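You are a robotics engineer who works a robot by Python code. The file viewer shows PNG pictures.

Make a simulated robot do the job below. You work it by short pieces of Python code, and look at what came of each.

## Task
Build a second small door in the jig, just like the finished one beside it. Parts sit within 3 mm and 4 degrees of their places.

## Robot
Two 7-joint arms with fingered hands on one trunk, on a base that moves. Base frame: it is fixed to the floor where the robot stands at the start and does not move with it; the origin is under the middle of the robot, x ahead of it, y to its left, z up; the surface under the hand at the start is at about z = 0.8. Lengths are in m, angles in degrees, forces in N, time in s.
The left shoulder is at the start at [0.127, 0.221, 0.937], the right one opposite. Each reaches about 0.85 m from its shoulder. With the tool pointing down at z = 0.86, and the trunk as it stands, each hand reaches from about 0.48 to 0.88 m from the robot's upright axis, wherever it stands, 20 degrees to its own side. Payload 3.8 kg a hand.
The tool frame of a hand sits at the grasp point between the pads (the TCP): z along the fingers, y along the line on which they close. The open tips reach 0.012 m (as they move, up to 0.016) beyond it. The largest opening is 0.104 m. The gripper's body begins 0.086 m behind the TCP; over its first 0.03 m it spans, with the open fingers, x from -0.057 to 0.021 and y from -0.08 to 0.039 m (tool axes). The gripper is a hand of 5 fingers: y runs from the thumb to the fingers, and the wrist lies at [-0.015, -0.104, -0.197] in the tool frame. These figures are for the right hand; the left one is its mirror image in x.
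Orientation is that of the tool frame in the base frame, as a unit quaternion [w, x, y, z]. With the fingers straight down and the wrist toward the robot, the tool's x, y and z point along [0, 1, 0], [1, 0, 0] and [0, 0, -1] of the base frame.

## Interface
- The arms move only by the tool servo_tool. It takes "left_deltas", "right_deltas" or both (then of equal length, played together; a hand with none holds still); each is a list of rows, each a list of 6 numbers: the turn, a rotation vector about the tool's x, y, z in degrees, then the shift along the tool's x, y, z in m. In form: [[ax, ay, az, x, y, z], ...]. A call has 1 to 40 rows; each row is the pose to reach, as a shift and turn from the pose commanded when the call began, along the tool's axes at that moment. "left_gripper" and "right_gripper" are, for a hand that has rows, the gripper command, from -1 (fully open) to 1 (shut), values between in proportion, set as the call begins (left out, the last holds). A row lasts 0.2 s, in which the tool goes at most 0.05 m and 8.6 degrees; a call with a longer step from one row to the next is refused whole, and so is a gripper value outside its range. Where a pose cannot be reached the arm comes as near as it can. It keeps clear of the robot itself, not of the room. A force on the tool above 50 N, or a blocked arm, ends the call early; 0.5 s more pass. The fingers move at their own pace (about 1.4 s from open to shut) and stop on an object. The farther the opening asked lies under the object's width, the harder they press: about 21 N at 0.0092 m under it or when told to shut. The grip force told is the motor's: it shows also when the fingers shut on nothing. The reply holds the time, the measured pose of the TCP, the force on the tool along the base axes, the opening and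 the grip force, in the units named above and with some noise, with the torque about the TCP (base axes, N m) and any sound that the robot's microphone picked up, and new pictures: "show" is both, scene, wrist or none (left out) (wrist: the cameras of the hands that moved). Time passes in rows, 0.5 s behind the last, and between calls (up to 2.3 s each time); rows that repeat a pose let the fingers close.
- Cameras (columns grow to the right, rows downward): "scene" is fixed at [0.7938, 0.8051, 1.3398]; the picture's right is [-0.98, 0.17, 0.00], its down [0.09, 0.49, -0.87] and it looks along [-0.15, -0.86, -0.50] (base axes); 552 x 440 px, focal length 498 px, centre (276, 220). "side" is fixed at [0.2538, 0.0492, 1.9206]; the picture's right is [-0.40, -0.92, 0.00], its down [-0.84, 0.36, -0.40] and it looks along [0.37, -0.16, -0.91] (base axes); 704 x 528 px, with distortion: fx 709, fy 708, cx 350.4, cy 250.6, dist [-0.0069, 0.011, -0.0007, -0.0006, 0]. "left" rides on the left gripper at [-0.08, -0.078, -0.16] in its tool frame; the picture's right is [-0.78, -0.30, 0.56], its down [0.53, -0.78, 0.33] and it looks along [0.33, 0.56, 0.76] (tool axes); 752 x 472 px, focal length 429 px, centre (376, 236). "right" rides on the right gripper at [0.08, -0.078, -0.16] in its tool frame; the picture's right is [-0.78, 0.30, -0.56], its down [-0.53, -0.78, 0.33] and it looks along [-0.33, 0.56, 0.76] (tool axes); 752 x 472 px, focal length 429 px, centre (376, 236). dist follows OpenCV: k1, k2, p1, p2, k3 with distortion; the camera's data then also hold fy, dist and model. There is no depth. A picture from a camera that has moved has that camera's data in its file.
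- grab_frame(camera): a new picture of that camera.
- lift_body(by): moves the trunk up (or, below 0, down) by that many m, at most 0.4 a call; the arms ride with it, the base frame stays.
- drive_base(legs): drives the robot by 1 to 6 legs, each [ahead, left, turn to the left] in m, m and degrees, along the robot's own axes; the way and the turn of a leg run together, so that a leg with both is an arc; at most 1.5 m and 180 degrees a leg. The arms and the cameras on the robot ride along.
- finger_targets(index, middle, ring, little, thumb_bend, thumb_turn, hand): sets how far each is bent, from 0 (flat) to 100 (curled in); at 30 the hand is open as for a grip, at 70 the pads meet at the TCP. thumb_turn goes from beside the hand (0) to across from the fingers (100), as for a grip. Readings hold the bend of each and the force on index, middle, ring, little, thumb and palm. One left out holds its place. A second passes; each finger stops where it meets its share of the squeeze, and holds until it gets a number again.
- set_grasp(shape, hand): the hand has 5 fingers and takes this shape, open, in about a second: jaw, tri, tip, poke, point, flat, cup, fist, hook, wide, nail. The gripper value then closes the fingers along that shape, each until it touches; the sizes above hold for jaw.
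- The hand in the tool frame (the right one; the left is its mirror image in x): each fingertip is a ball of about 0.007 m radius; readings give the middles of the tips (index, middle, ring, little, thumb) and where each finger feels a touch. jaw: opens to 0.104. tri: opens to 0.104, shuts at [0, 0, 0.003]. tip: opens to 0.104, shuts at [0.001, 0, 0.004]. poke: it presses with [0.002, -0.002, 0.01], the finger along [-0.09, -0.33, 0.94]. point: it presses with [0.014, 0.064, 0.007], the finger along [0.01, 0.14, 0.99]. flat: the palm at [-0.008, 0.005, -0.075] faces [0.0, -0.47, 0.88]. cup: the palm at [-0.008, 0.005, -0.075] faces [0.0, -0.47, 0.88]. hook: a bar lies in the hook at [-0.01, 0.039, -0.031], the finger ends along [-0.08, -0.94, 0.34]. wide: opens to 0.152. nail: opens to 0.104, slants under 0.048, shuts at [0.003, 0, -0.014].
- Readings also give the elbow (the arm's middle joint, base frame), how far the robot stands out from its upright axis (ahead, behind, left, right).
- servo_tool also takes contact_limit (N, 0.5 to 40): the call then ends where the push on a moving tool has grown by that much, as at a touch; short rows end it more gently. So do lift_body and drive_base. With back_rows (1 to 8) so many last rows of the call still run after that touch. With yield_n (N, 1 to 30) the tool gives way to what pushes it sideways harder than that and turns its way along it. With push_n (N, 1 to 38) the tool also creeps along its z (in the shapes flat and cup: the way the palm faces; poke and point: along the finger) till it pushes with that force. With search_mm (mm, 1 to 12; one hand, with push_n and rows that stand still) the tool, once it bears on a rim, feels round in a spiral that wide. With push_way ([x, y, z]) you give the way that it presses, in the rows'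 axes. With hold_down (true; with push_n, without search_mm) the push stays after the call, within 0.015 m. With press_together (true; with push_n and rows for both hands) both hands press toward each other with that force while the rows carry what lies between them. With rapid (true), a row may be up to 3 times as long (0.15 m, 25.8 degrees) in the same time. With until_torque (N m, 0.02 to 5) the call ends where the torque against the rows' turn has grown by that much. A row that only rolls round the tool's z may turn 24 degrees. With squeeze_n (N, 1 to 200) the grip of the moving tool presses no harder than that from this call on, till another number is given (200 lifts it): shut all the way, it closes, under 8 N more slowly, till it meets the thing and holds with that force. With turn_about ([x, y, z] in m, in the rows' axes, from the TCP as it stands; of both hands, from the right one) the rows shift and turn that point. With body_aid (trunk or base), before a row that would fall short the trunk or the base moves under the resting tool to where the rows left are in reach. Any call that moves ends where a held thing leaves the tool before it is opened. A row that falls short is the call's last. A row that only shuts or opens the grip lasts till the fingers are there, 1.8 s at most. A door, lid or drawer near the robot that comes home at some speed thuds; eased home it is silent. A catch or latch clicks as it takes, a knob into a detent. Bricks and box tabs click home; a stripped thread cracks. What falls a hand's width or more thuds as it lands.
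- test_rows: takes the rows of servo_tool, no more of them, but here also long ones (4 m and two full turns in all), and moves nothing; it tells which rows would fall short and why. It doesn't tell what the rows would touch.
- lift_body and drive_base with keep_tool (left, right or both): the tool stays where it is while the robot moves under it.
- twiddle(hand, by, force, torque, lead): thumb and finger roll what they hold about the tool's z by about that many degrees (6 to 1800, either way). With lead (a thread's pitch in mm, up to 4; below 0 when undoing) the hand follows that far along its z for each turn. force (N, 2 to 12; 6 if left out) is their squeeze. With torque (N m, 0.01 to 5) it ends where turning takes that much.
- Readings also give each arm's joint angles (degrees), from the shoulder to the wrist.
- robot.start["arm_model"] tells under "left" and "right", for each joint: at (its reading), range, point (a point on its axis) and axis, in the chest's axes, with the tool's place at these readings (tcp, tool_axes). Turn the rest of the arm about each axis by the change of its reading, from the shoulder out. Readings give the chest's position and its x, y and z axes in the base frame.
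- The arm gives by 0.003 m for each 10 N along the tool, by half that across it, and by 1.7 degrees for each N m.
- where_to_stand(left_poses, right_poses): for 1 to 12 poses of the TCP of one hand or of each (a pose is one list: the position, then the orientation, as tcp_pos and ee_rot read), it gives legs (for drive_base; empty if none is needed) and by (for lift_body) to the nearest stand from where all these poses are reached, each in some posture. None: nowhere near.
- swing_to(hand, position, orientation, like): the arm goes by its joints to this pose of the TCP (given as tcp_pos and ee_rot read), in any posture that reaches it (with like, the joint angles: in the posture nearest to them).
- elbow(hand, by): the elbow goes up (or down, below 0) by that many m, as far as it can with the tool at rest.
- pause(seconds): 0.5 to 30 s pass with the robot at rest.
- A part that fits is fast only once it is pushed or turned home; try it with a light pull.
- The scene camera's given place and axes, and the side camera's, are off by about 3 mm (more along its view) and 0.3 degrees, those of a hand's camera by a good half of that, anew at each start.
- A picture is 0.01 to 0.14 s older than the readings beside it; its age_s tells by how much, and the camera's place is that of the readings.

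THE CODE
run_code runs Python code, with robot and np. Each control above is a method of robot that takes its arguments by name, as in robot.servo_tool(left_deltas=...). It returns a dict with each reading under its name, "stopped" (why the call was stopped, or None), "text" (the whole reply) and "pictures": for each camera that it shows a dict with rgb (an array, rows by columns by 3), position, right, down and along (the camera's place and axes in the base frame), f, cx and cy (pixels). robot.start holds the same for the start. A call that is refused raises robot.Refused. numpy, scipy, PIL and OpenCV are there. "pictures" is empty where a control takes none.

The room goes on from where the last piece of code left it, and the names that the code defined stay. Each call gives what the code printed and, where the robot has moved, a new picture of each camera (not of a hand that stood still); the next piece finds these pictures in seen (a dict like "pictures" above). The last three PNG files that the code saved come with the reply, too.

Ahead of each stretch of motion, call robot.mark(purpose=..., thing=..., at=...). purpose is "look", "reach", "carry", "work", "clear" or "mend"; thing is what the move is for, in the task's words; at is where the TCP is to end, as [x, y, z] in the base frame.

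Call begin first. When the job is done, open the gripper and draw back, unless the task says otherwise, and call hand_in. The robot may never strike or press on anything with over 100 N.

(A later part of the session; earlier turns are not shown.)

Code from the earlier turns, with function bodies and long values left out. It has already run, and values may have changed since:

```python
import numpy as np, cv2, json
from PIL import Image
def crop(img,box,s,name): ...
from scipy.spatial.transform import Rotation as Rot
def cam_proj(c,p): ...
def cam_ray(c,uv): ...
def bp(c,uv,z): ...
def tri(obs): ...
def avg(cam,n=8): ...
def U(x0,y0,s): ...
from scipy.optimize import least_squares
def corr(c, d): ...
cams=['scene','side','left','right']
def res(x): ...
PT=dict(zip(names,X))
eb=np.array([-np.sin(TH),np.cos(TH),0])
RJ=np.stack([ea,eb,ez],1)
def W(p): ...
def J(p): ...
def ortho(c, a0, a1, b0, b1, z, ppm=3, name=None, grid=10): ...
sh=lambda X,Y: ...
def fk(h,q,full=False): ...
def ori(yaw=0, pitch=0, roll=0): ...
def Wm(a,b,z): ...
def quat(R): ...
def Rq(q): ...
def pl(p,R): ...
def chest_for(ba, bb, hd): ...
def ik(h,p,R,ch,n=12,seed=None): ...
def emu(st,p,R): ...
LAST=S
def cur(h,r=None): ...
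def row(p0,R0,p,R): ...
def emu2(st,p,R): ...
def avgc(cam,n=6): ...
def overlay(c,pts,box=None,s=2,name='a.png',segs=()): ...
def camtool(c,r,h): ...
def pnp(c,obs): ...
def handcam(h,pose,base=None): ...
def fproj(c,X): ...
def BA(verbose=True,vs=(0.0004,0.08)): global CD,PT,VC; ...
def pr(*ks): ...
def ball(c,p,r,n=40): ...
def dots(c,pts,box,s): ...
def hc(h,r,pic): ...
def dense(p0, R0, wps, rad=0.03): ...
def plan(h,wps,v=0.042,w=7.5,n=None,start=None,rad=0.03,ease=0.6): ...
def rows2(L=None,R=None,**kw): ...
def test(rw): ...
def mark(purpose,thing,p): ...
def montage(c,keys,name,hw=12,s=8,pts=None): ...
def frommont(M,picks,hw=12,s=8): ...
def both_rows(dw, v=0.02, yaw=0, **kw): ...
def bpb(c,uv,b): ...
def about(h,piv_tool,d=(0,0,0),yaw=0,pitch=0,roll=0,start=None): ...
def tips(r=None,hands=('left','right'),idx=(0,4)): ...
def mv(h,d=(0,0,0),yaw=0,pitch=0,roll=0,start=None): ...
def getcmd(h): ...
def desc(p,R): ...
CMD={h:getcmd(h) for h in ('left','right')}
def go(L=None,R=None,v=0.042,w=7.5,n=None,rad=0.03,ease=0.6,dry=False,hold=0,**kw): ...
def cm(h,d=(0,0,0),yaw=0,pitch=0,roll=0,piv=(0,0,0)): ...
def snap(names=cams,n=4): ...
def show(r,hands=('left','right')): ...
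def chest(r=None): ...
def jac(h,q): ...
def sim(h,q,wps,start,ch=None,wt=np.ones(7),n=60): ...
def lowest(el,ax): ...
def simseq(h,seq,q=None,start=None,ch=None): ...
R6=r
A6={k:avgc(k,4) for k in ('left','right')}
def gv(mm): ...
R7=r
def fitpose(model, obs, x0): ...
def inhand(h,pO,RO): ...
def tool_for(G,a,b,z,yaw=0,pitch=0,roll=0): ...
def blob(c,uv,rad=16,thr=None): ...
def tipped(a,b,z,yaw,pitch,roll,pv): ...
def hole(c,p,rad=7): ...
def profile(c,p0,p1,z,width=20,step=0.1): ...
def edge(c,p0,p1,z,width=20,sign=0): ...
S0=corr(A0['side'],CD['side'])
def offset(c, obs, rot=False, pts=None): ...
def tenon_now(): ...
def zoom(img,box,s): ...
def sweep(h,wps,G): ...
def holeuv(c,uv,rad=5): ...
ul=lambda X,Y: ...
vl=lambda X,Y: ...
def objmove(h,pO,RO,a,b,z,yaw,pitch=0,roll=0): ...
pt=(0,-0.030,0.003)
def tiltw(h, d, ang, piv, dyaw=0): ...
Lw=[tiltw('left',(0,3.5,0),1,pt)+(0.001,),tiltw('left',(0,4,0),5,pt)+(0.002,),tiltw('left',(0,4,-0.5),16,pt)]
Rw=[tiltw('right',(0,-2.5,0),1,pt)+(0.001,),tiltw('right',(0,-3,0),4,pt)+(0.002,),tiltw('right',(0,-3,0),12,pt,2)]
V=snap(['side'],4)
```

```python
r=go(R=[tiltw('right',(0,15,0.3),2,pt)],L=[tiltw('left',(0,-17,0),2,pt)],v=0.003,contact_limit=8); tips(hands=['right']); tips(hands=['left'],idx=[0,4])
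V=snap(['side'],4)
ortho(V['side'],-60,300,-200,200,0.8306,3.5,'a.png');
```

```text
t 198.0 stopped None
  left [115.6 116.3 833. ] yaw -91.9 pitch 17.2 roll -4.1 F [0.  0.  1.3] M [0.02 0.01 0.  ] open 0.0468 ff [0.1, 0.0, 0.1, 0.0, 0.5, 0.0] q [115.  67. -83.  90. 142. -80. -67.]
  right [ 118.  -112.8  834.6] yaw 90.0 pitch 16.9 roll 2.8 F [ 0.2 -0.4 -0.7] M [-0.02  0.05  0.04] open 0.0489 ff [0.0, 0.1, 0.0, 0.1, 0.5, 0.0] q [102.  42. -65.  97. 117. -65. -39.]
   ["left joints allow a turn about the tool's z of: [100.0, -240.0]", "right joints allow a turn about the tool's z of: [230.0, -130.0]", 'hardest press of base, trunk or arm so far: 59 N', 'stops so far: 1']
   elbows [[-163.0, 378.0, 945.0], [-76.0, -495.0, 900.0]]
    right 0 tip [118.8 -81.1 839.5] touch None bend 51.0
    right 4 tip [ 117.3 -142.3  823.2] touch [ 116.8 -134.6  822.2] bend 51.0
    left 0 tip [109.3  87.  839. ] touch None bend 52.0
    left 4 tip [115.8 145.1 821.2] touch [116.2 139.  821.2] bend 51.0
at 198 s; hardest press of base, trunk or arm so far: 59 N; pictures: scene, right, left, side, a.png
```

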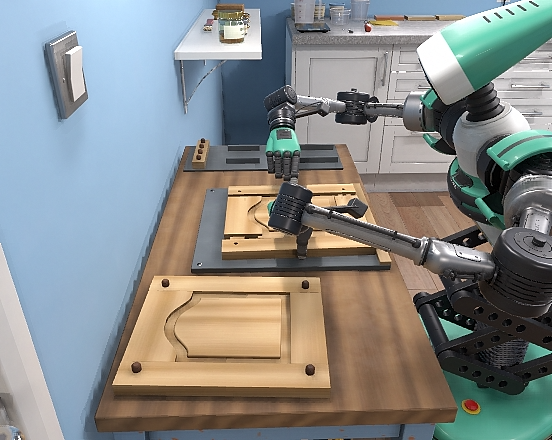

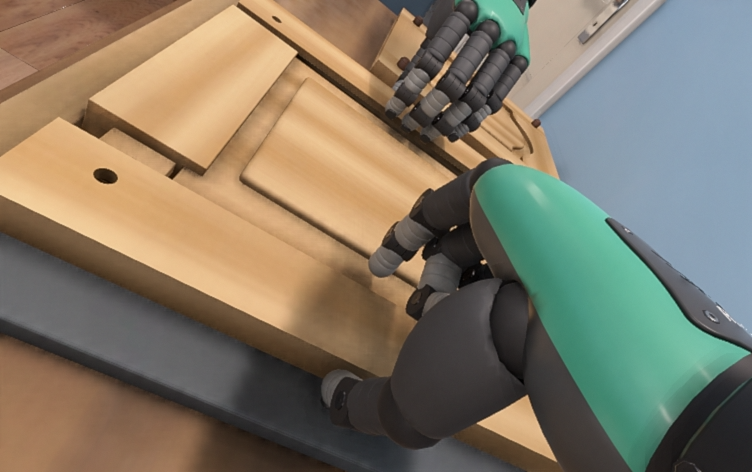

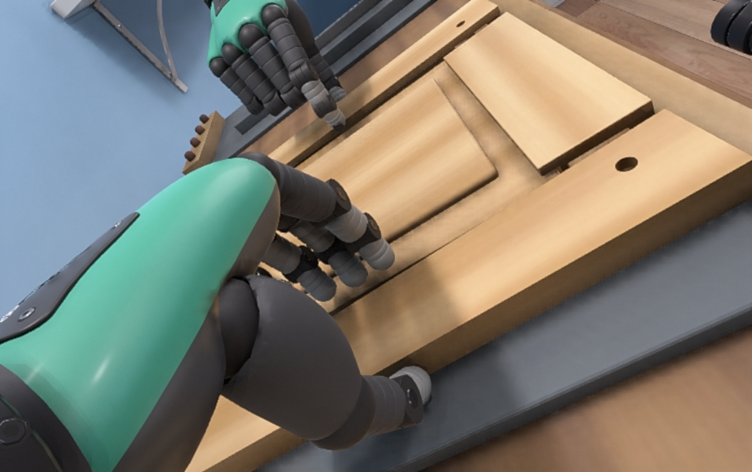

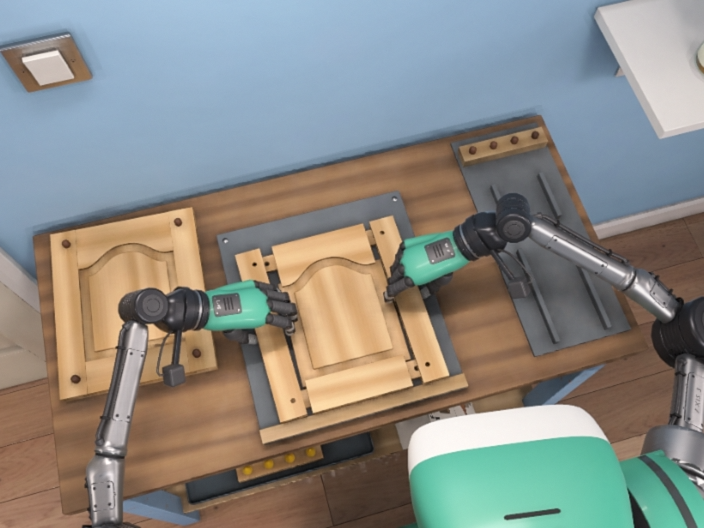

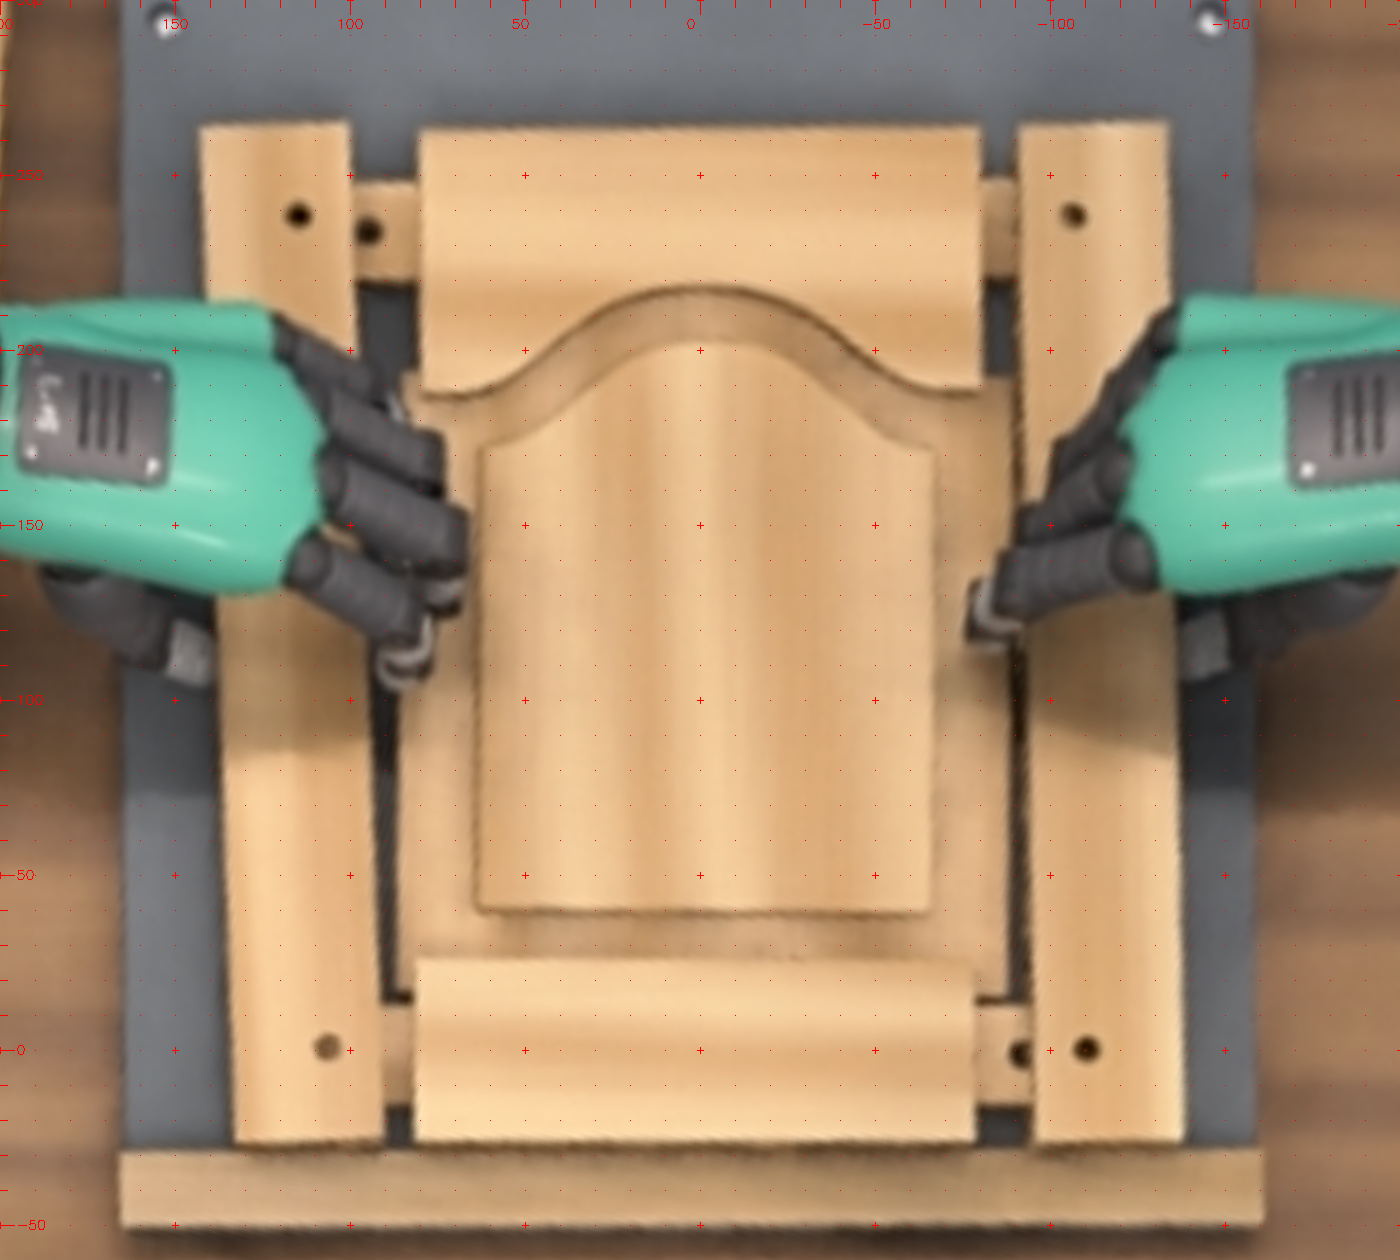

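```python
r=go(R=[cm('right',(0,7,0))],L=[cm('left',(1,-7,0.5))],v=0.002,contact_limit=7); tips(hands=['right']); tips(hands=['left'],idx=[0,4])
V=snap(['side'],4)
ortho(V['side'],-60,300,-200,200,0.8306,3.5,'a.png');
```

```text
t 199.5 stopped None
  left [116.9 109.8 834.2] yaw -91.9 pitch 17.2 roll -4.1 F [0.3 0.2 0.3] M [-0.02 -0.   -0.01] open 0.0467 ff [0.1, 0.0, 0.0, 0.0, 0.5, 0.0] q [115.  66. -82.  90. 141. -80. -66.]
  right [ 119.4 -105.2  834.1] yaw 90.0 pitch 16.9 roll 2.8 F [-0.4 -1.1  0.3] M [ 0.01 -0.02 -0.02] open 0.0478 ff [0.0, 0.1, 0.0, 0.0, 0.7, 0.1] q [104.  41. -67.  97. 118. -64. -39.]
   ["left joints allow a turn about the tool's z of: [100.0, -240.0]", "right joints allow a turn about the tool's z of: [220.0, -130.0]", 'hardest press of base, trunk or arm so far: 59 N', 'stops so far: 1']
   elbows [[-156.0, 371.0, 943.0], [-73.0, -495.0, 904.0]]
    right 0 tip [120.1 -73.5 839. ] touch None bend 51.0
    right 4 tip [ 119.3 -134.2  820.9] touch [ 118.  -127.6  820.9] bend 54.0
    left 0 tip [110.7  80.5 840.2] touch None bend 52.0
    left 4 tip [117.5 138.9 822.3] touch [117.7 132.3 822.2] bend 52.0
at 200 s; hardest press of base, trunk or arm so far: 59 N; pictures: scene, right, left, side, a.png
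```

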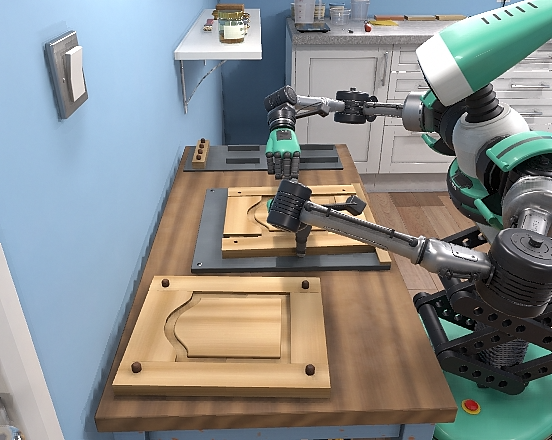

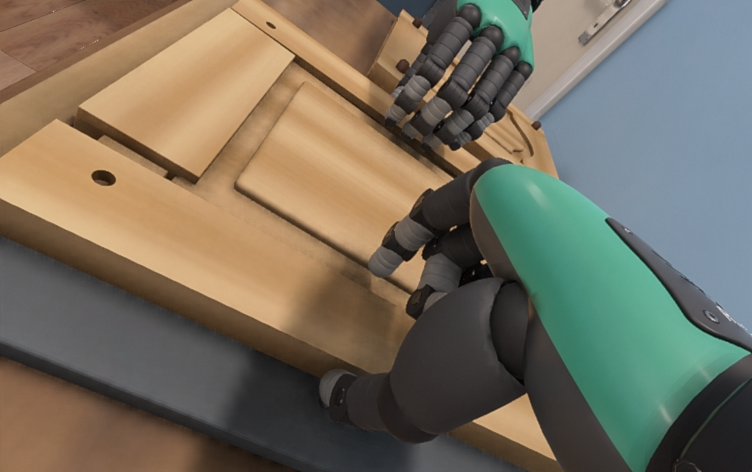

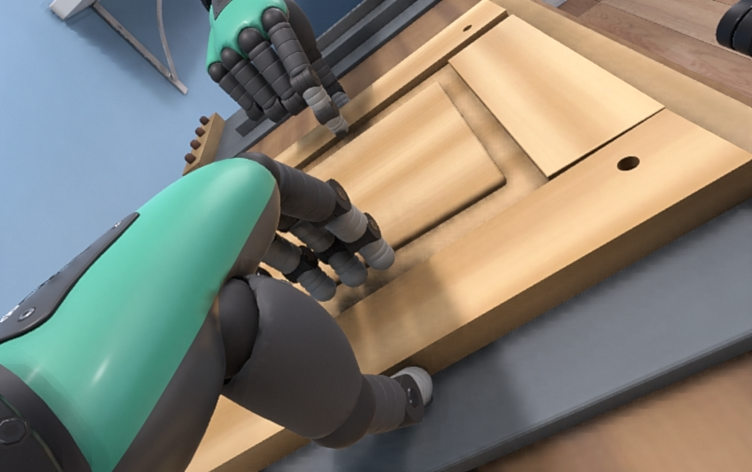

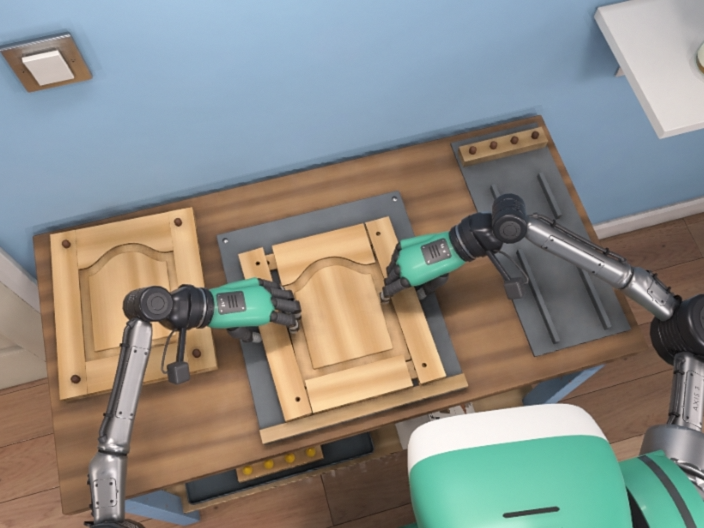

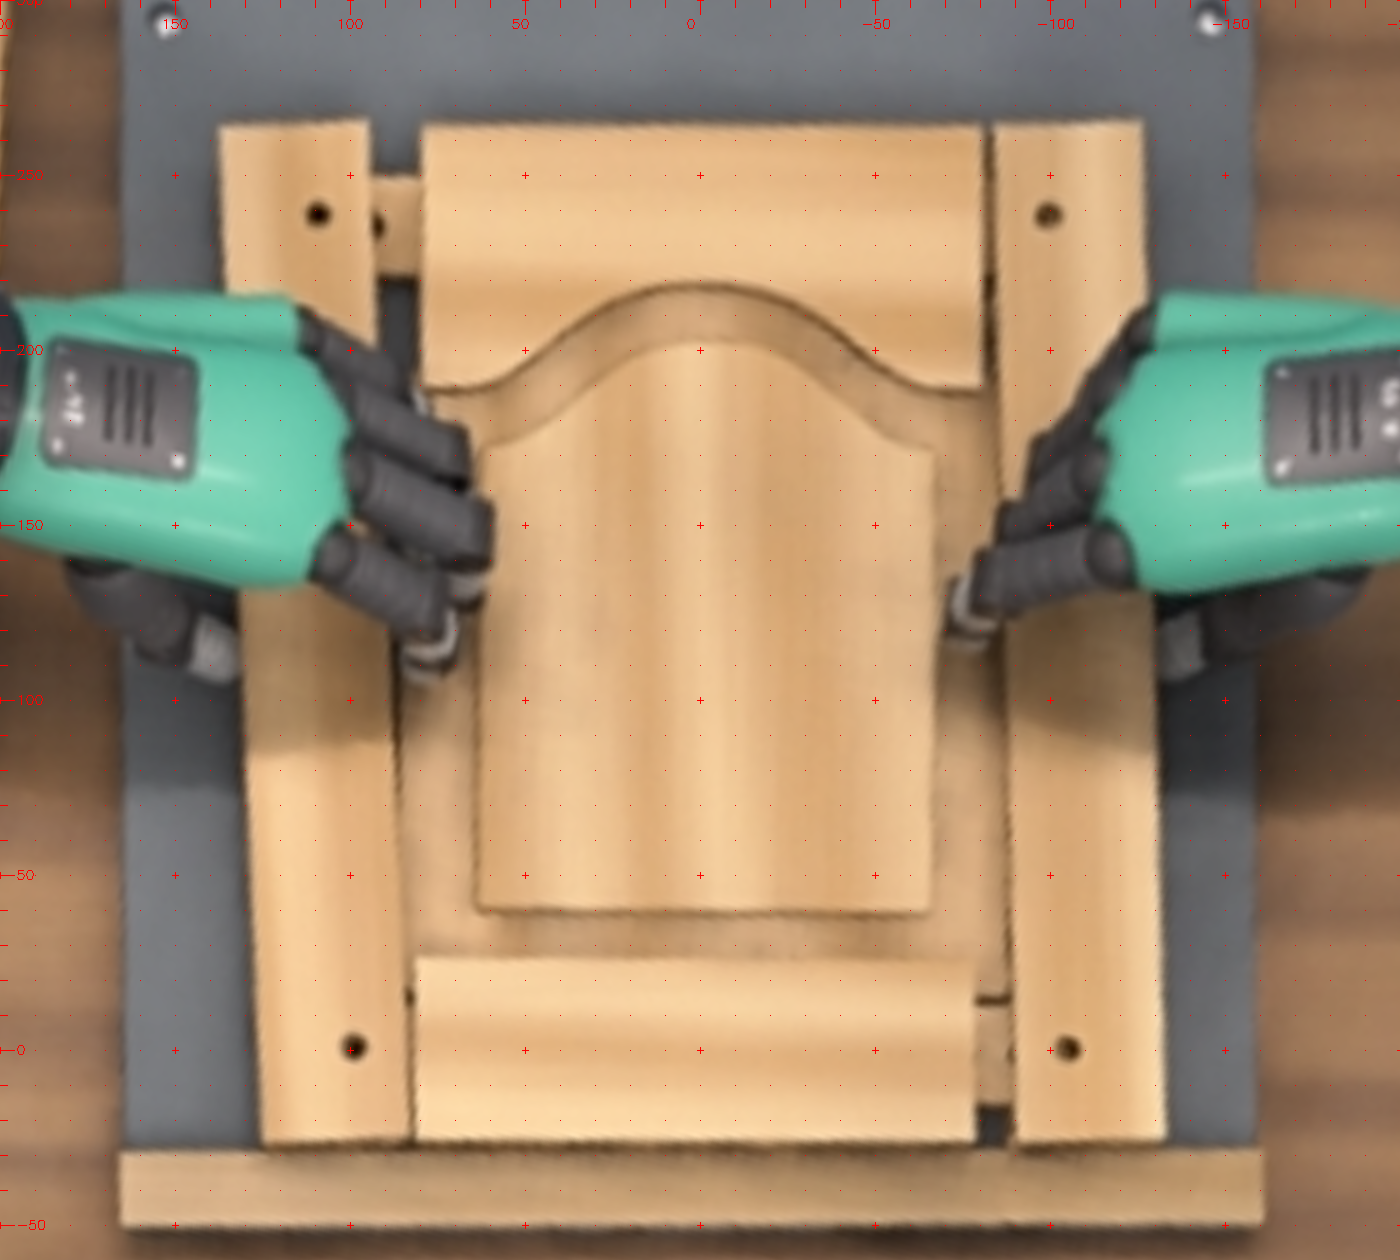

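```python
r=go(R=[cm('right',(0,16,0.5))],L=[cm('left',(0,-15,0.5))],v=0.0018,ease=0.3,contact_limit=11); tips(hands=['right']); tips(hands=['left'],idx=[0,4])
V=snap(['side'],6)
ortho(V['side'],-60,300,-200,200,0.8306,3.5,'a.png');
```

```text
t 202.3 stopped None
  left [117.7  96.6 834.3] yaw -91.8 pitch 16.7 roll -4.1 F [0.7 5.5 1.3] M [ 0.15 -0.04  0.  ] open 0.0496 ff [0.0, 0.0, 0.1, 0.1, 6.3, 0.1] q [115.  65. -82.  91. 141. -78. -65.]
  right [119.4 -91.2 836.2] yaw 89.8 pitch 16.5 roll 2.8 F [-1.4 -7.7  1. ] M [-0.16 -0.03 -0.01] open 0.0524 ff [0.0, 0.0, 0.0, 0.0, 7.9, 0.0] q [104.  39. -68.  96. 116. -64. -37.]
   ["left joints allow a turn about the tool's z of: [110.0, -240.0]", "right joints allow a turn about the tool's z of: [220.0, -130.0]", 'hardest press of base, trunk or arm so far: 59 N', 'stops so far: 1']
   elbows [[-154.0, 372.0, 940.0], [-67.0, -487.0, 904.0]]
    right 0 tip [120.2 -59.4 840.9] touch None bend 51.0
    right 4 tip [ 119.  -126.   822.4] touch [ 118.  -120.3  823.9] bend 49.0
    left 0 tip [111.5  67.2 840. ] touch None bend 52.0
    left 4 tip [117.2 129.1 821.8] touch [117.2 123.9 820.8] bend 50.0
at 202 s; hardest press of base, trunk or arm so far: 59 N; pictures: scene, right, left, side, a.png
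```

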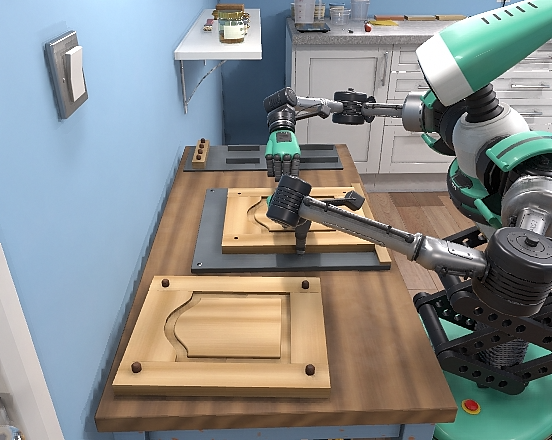

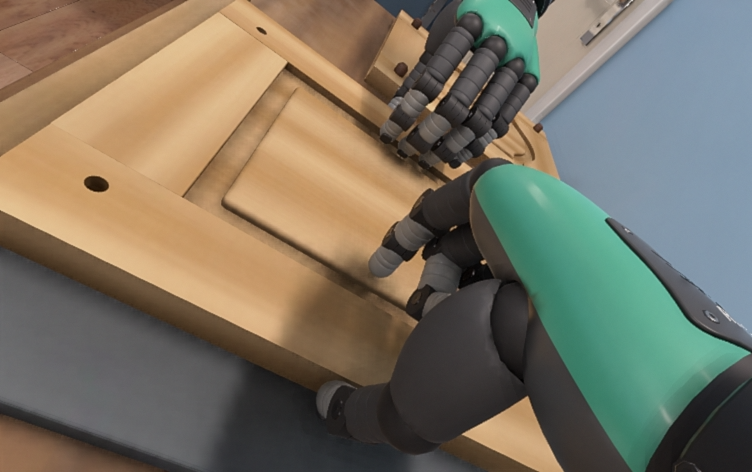

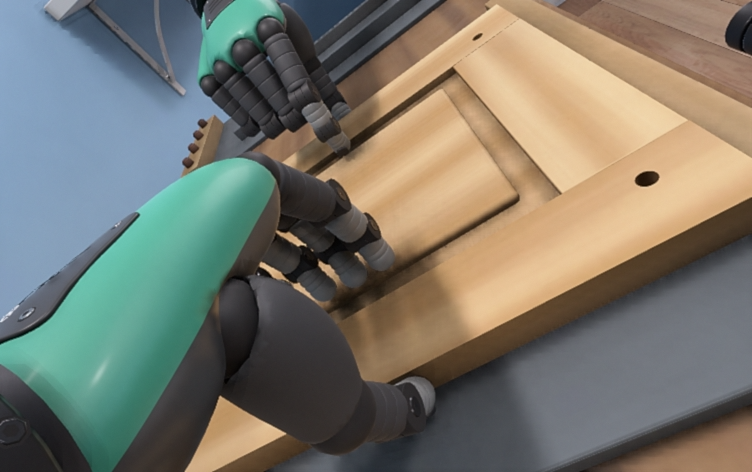

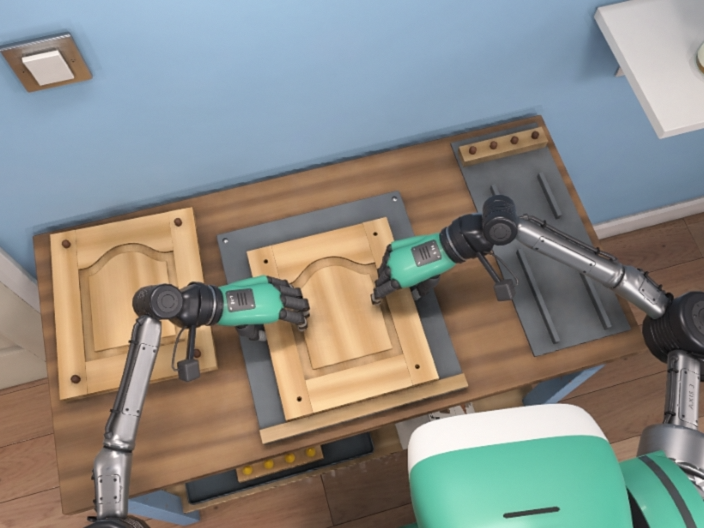

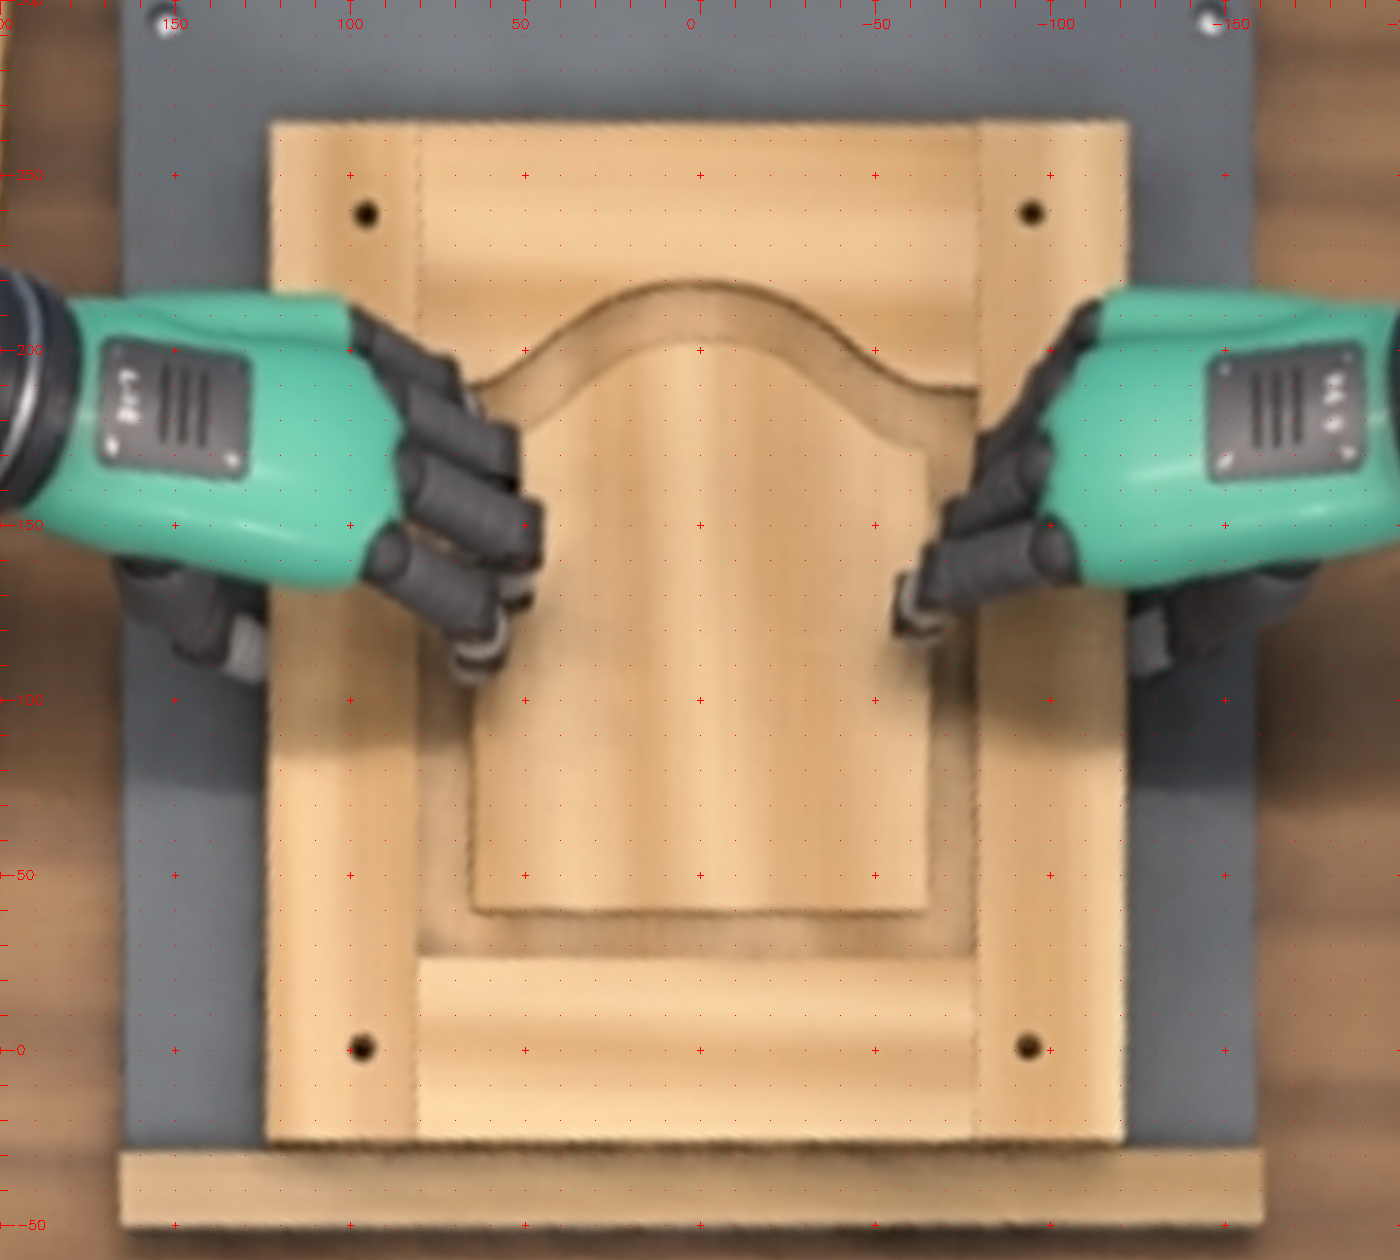

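```python
r=go(R=[cm('right',(0,5,0))],L=[cm('left',(0,-6,0))],v=0.002,ease=0.3); tips(hands=['right']); tips(hands=['left'],idx=[4])
V=snap(['side','left','right'],6); c=V['side']
for a in (0,40,225,250):
    e1=edge(c,(a,132),(a,115),830.6,14,sign=1); e0=edge(c,(a,-130),(a,-113),830.6,14,sign=1); print('mine',a,e1[1].round(2),e0[1].round(2),(e1[1]-e0[1]).round(2))
for a in (130,240,340):
    d=np.array([np.sin(np.radians(2.8)),np.cos(np.radians(2.8))]); m=np.array([a,324-(a-239.5)*0.049])
    e1=edge(S0,m+d*130,m+d*114,819.3,sign=1); e0=edge(S0,m-d*130,m-d*114,819.3,sign=1); print('door',a,np.linalg.norm(e1-e0).round(2))
Image.fromarray(np.hstack([zoom(V['right']['rgb'],(20,90,220,240),4),zoom(V['left']['rgb'],(530,90,730,240),4)])).save('a.png')
```

```text
t 203.6 stopped None
  left [117.3  95.4 836.1] yaw -91.7 pitch 16.5 roll -4.2 F [-1.2 14.4  0.9] M [0.25 0.03 0.02] open 0.0504 ff [0.0, 0.0, 0.0, 0.0, 14.8, 0.0] q [118.  65. -85.  92. 141. -77. -65.]
  right [120.5 -89.7 835.3] yaw 89.7 pitch 16.1 roll 2.8 F [ -0.4 -16.5   1.3] M [-0.26  0.03 -0.02] open 0.053 ff [0.0, 0.1, 0.0, 0.0, 16.5, 0.1] q [104.  38. -68.  96. 116. -64. -37.]
   ["left joints allow a turn about the tool's z of: [110.0, -240.0]", "right joints allow a turn about the tool's z of: [220.0, -130.0]", 'hardest press of base, trunk or arm so far: 59 N', 'stops so far: 1']
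   elbows [[-156.0, 369.0, 949.0], [-66.0, -484.0, 906.0]]
    right 0 tip [121.4 -57.9 839.7] touch None bend 51.0
    right 4 tip [ 120.1 -124.7  821.8] touch [ 119.7 -120.2  821.2] bend 48.0
    left 4 tip [117.  130.  822.8] touch [116.7 125.  822.5] bend 49.0
mine 0 123.54 -121.16 244.7
mine 40 123.35 -121.4 244.75
mine 225 122.7 -121.86 244.55
mine 250 122.85 -121.79 244.64
door 130 244.59
door 240 244.47
door 340 244.35
at 204 s; hardest press of base, trunk or arm so far: 59 N; pictures: scene, side, a.png
```

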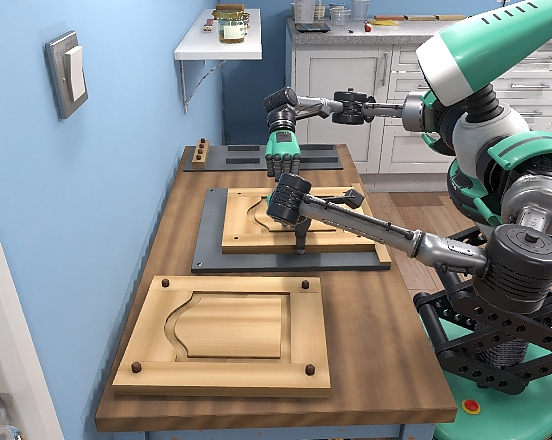

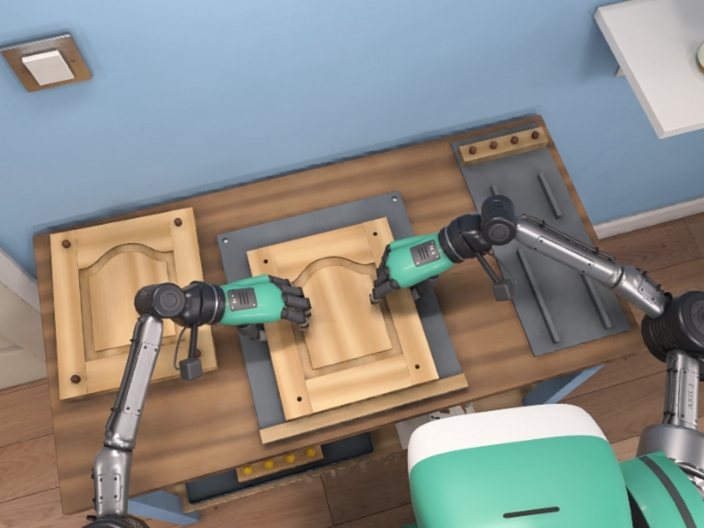

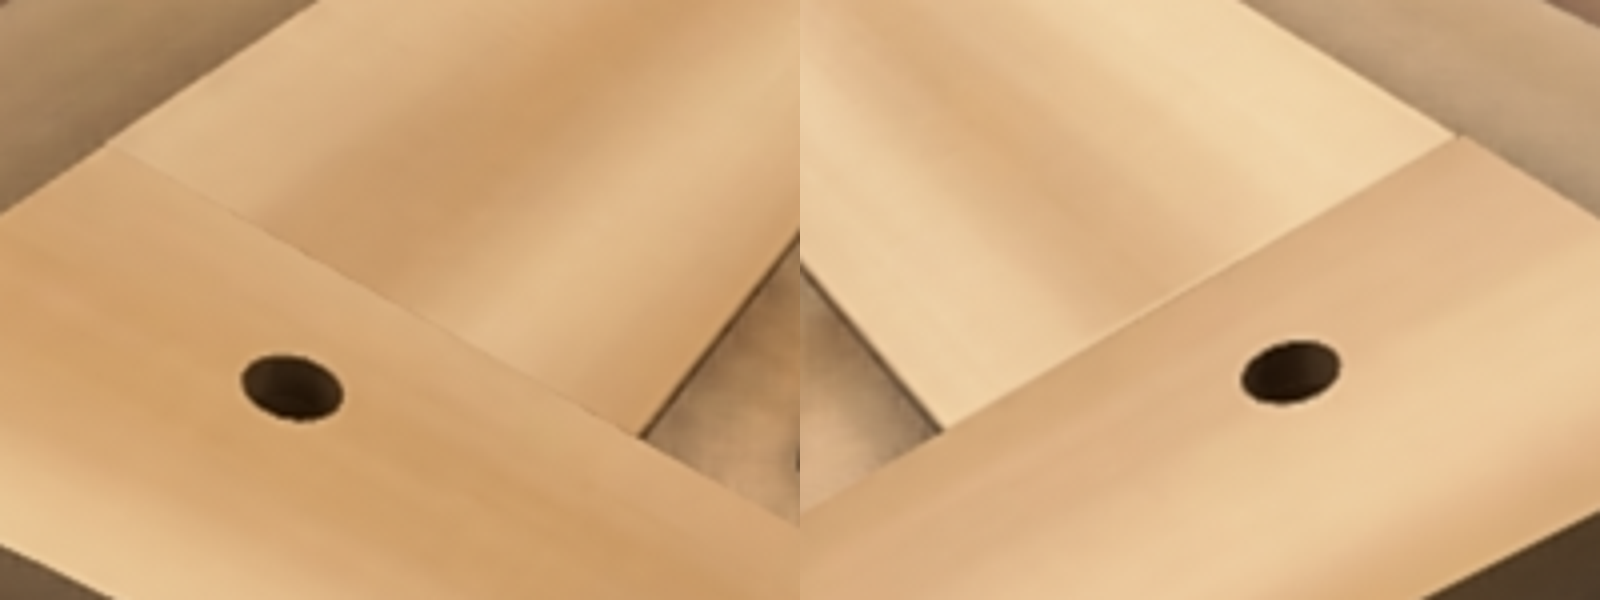

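```python
def peg_outline(p,r,h1,r2,h2,n=60):
    t=np.linspace(0,2*np.pi,n,endpoint=False); out=[]
    for rr,hh in ((r,0),(r,h1),(r2,h2)): out+=[p+np.array([rr*np.cos(x),rr*np.sin(x),hh])/1000 for x in t]
    return np.array(out)
def pegmask(c,uv,rad=24,thr=125,s=6):
    x0,y0=int(uv[0])-rad,int(uv[1])-rad
    q=c['rgb'][y0:y0+2*rad,x0:x0+2*rad].astype(np.float32)
    big=cv2.resize(q,None,fx=s,fy=s,interpolation=cv2.INTER_CUBIC)
    m=((big[...,1]<thr)&(big[...,0]>big[...,2]+3)).astype(np.uint8)
    m=cv2.morphologyEx(m,cv2.MORPH_OPEN,np.ones((7,7),np.uint8))
    n,lab,st,ce=cv2.connectedComponentsWithStats(m); i=lab[rad*s,rad*s]
    cnt=max(cv2.findContours((lab==i).astype(np.uint8),0,1)[0],key=len)[:,0]
    return (cnt+0.5)/s+[x0,y0]
DIRS=np.stack([np.cos(np.linspace(0,2*np.pi,36,endpoint=False)),np.sin(np.linspace(0,2*np.pi,36,endpoint=False))],1)
def support(pts): return (pts@DIRS.T).max(0)
cD=VC[8]; sil=pegmask(cD,(501,153),22,112); sp=support(sil)
def f(x): return support(cam_proj(cD,peg_outline(Wm(x[0],x[1],819.3),*x[2:])))-sp
s=least_squares(f,[116,236,6.5,6.5,4,11]); print(s.x,np.std(s.fun))
PG=s.x[2:]
im1=dots(cD,peg_outline(Wm(s.x[0],s.x[1],819.3),*PG,n=30),(478,130,523,175),14)
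cP=hc('right',R7,V['right']); 
Image.fromarray(im1).save('a.png')
```

```text
[115.5684 236.4052   6.4516   7.5884   5.7638   8.7626] 0.1687379092981574
at 204 s; hardest press of base, trunk or arm so far: 59 N; pictures: a.png
```

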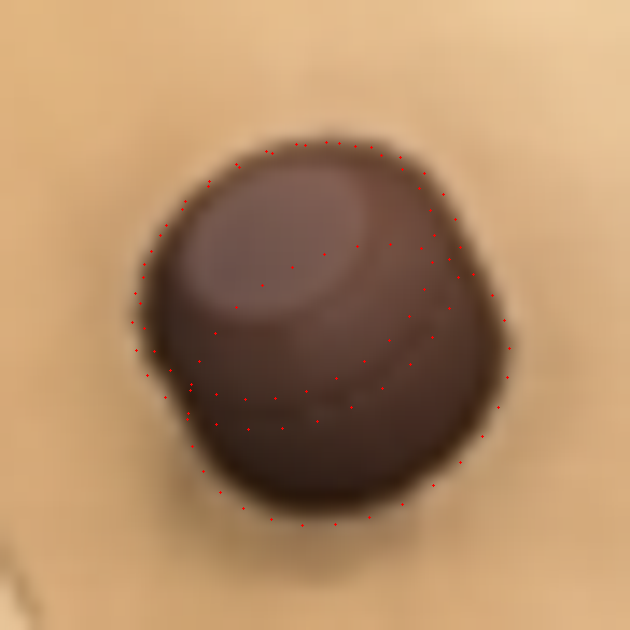

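```python
C=snap(n=4)
Image.fromarray(C['side']['rgb']).save('side.png')
Image.fromarray(C['scene']['rgb']).save('scene.png')
Image.fromarray(A6['rgb']).save('a6.png')
print({k:np.round(J(v)*1000,1) for k,v in PT.items()})
for h in('left','right'): print(h,desc(*cur(h)),desc(*CMD[h]),LAST[h+'_joint angles'])
print(LAST['text'])
```

```text
Traceback (most recent call last):
  File "code82", line 4, in <module>
    Image.fromarray(A6['rgb']).save('a6.png')
                    ~~^^^^^^^
KeyError: 'rgb'
at 204 s; hardest press of base, trunk or arm so far: 59 N; pictures: side.png, scene.png
```

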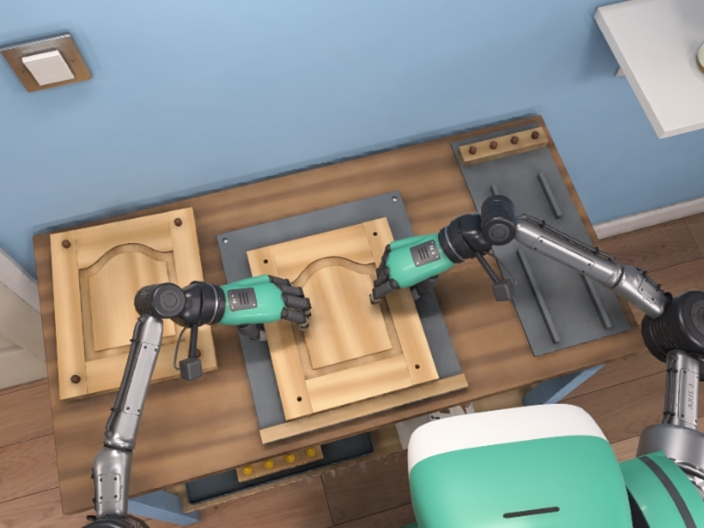

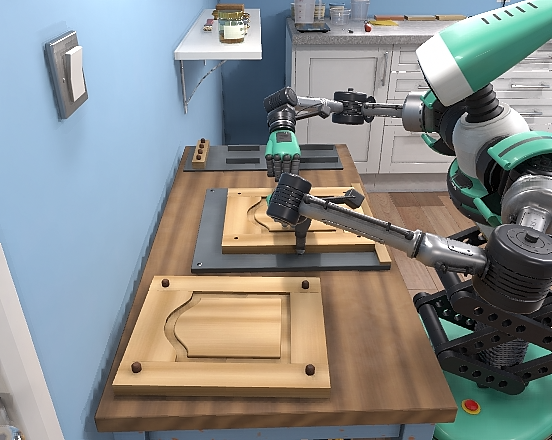

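```python
print(A6.keys() if isinstance(A6,dict) else type(A6), type(R6))
print({k:np.round(J(v)*1000,1) for k,v in PT.items()})
for h in('left','right'): print(h,desc(*cur(h)),desc(*CMD[h]),LAST[h+'_joint angles'])
print(LAST['text'])
c=A6['right'] if 'right' in A6 else None
if c is not None: Image.fromarray(c['rgb']).save('a6.png')
crop(C['scene']['rgb'],(110,265,350,400),4,'fin.png')
crop(C['side']['rgb'],(440,110,570,180),7,'pegs.png')
```

```text
dict_keys(['left', 'right']) <class 'dict'>
{'jigFL': array([318.3, 165.9, 811. ]), 'jigFR': array([ 318.6, -161.3,  811. ]), 'scrL': array([304. , 153.5, 811.7]), 'scrR': array([ 304.5, -149.7,  812.1]), 'padFL': array([163.5,  46.7, 818.2]), 'padFR': array([163.4, -43.2, 818.3]), 'padNR': array([ 59.3, -42.8, 818.2]), 'padNL': array([ 59.7,  46. , 818. ]), 'brHL': array([  0.1,  96.4, 825.8]), 'brHR': array([  0.3, -93.6, 825.9]), 'brFL': array([ 26.4,  81.7, 830.6]), 'brNL': array([-25.6,  81.7, 830.6]), 'brFR': array([ 26.2, -78.3, 830.6]), 'AHL': array([374.4,  42.9, 819.3]), 'AHR': array([ 375.9, -195.1,  819.3]), 'ALF': array([389.5,  67.9, 819.3]), 'ALN': array([346.7,  68.2, 819.3]), 'ARF': array([ 391.1, -221.4,  819.1]), 'ARN': array([ 349. , -221.5,  819.2]), 'BHR': array([ 53.7, 200.7, 819.3]), 'BHL': array([ 40.6, 438.1, 819.3]), 'BRF': array([ 70.2, 175.6, 819.3]), 'BRN': array([ 28.1, 173.3, 819.2]), 'BLF': array([ 53.7, 464.5, 819.3]), 'BLN': array([ 12.5, 462.4, 819.2]), 'DFL': array([390. , 439.7, 819.3]), 'DNL': array([100.3, 453.9, 819.3]), 'DFR': array([378.8, 196.9, 819.1]), 'DNR': array([ 88.4, 210.4, 819.3]), 'trHL': array([ 250. , -274.7,  835.9]), 'trHR': array([ 250.8, -464.9,  835.7]), 'trFL': array([ 276.2, -289.8,  841.7]), 'trNL': array([ 201.1, -290. ,  841.5]), 'trNR': array([ 202. , -449.9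,  841.6]), 'trFR': array([ 276.3, -449.6,  841.7]), 'pNL': array([ -18.9, -283.1,  828.7]), 'pFL': array([ 158.5, -282.4,  828.8]), 'pFR': array([ 158.8, -458. ,  828.6]), 'fNL': array([   3.9, -305.8,  833.1]), 'fFL': array([ 135.6, -305.4,  833.2]), 'peg1': array([ 351.2, -309.5,  833.6]), 'peg2': array([ 351.2, -349.4,  833.7]), 'peg3': array([ 351.4, -389.1,  833.8]), 'peg4': array([ 351.8, -429.1,  833.8]), 'fNR': array([   4.3, -434.2,  833.1]), 'pNR': array([ -18.7, -457.8,  828.7]), 'tL': array([236.7,  94.6, 825.4]), 'tFL': array([263. ,  79.7, 830.6]), 'tNL': array([188. ,  80.5, 830.6]), 'tNR': array([186.2, -79.5, 830.6]), 'tFR': array([261.2, -80.3, 830.6]), 'tR': array([234.5, -95.2, 825.4])}
left [117.3  95.4 836.1] yaw -91.65 pitch 16.52 roll -4.17 [118.2  89.3 836. ] yaw -92.00 pitch 17.08 roll -3.89 [117.6, 65.1, -84.8, 91.6, 141.4, -77.2, -64.9]
right [120.5 -89.7 835.3] yaw 89.70 pitch 16.06 roll 2.80 [119.6 -84.3 834.6] yaw 89.86 pitch 16.92 roll 2.71 [104.4, 38.5, -67.6, 95.8, 116.2, -64.0, -36.8]
t: 203.6
left_tcp_pos: [0.6096, 0.0077, 0.8361]
left_ee_rot: [0.14, 0.986, -0.078, -0.048]
left_wrist_force: [0.8, 14.4, 0.9]
left_moment: [0.25, 0.0, 0.02]
left_opening: 0.0504
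left_finger_force: 0.1
left_shape: jaw
left_bend: [52.0, 52.0, 52.0, 52.0, 49.0, 100.0]
left_finger forces: [0.0, 0.0, 0.0, 0.0, 14.8, 0.0]
left_fingertips: [[-0.0057, 0.0298, 0.0034], [0.0112, 0.0318, 0.0038], [0.0277, 0.0307, -0.0001], [0.0427, 0.0328, -0.0118], [-0.0004, -0.0369, 0.003]]
left_touch: [-, -, -, -, [-0.0005, -0.0322, 0.0047]]
left_joint angles: [117.6, 65.1, -84.8, 91.6, 141.4, -77.2, -64.9]
left_elbow: [0.3774, 0.3171, 0.9486]
right_tcp_pos: [0.587, -0.1761, 0.8353]
right_ee_rot: [-0.014, 0.075, 0.987, 0.141]
right_wrist_force: [-2.7, -16.3, 1.3]
right_moment: [-0.25, 0.07, -0.02]
right_opening: 0.053
right_finger_force: 0.1
right_shape: tip
right_bend: [51.0, 93.0, 95.0, 96.0, 48.0, 100.0]
right_finger forces: [0.0, 0.1, 0.0, 0.0, 16.5, 0.1]
right_fingertips: [[-0.0005, 0.0318, 0.0045], [-0.0086, -0.004, -0.047], [-0.025, -0.0067, -0.0564], [-0.037, -0.0089, -0.0621], [-0.0004, -0.0373, 0.0033]]
right_touch: [-, -, -, -, [0.0, -0.0332, 0.0051]]
right_joint angles: [104.4, 38.5, -67.6, 95.8, 116.2, -64.0, -36.8]
right_elbow: [0.3474, -0.5401, 0.9061]
left joints allow a turn about the tool's z of: [110.0, -240.0]
right joints allow a turn about the tool's z of: [220.0, -130.0]
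trunk travel left (down, up): [-0.05, 0.406]
robot x, y, heading: [0.0355, -0.1095, -8.7]
stands out: [0.63, 0.352, 0.538, 0.458]
chest position: [0.1268, -0.1228, 0.9523]
chest axes: [[0.9002, -0.1322, -0.415], [0.1455, 0.9894, 0.0002], [0.4105, -0.0606, 0.9098]]
hardest press of base, trunk or arm so far: 59 N
stops so far: 1
at 204 s; hardest press of base, trunk or arm so far: 59 N; pictures: a6.png, fin.png, pegs.png
```

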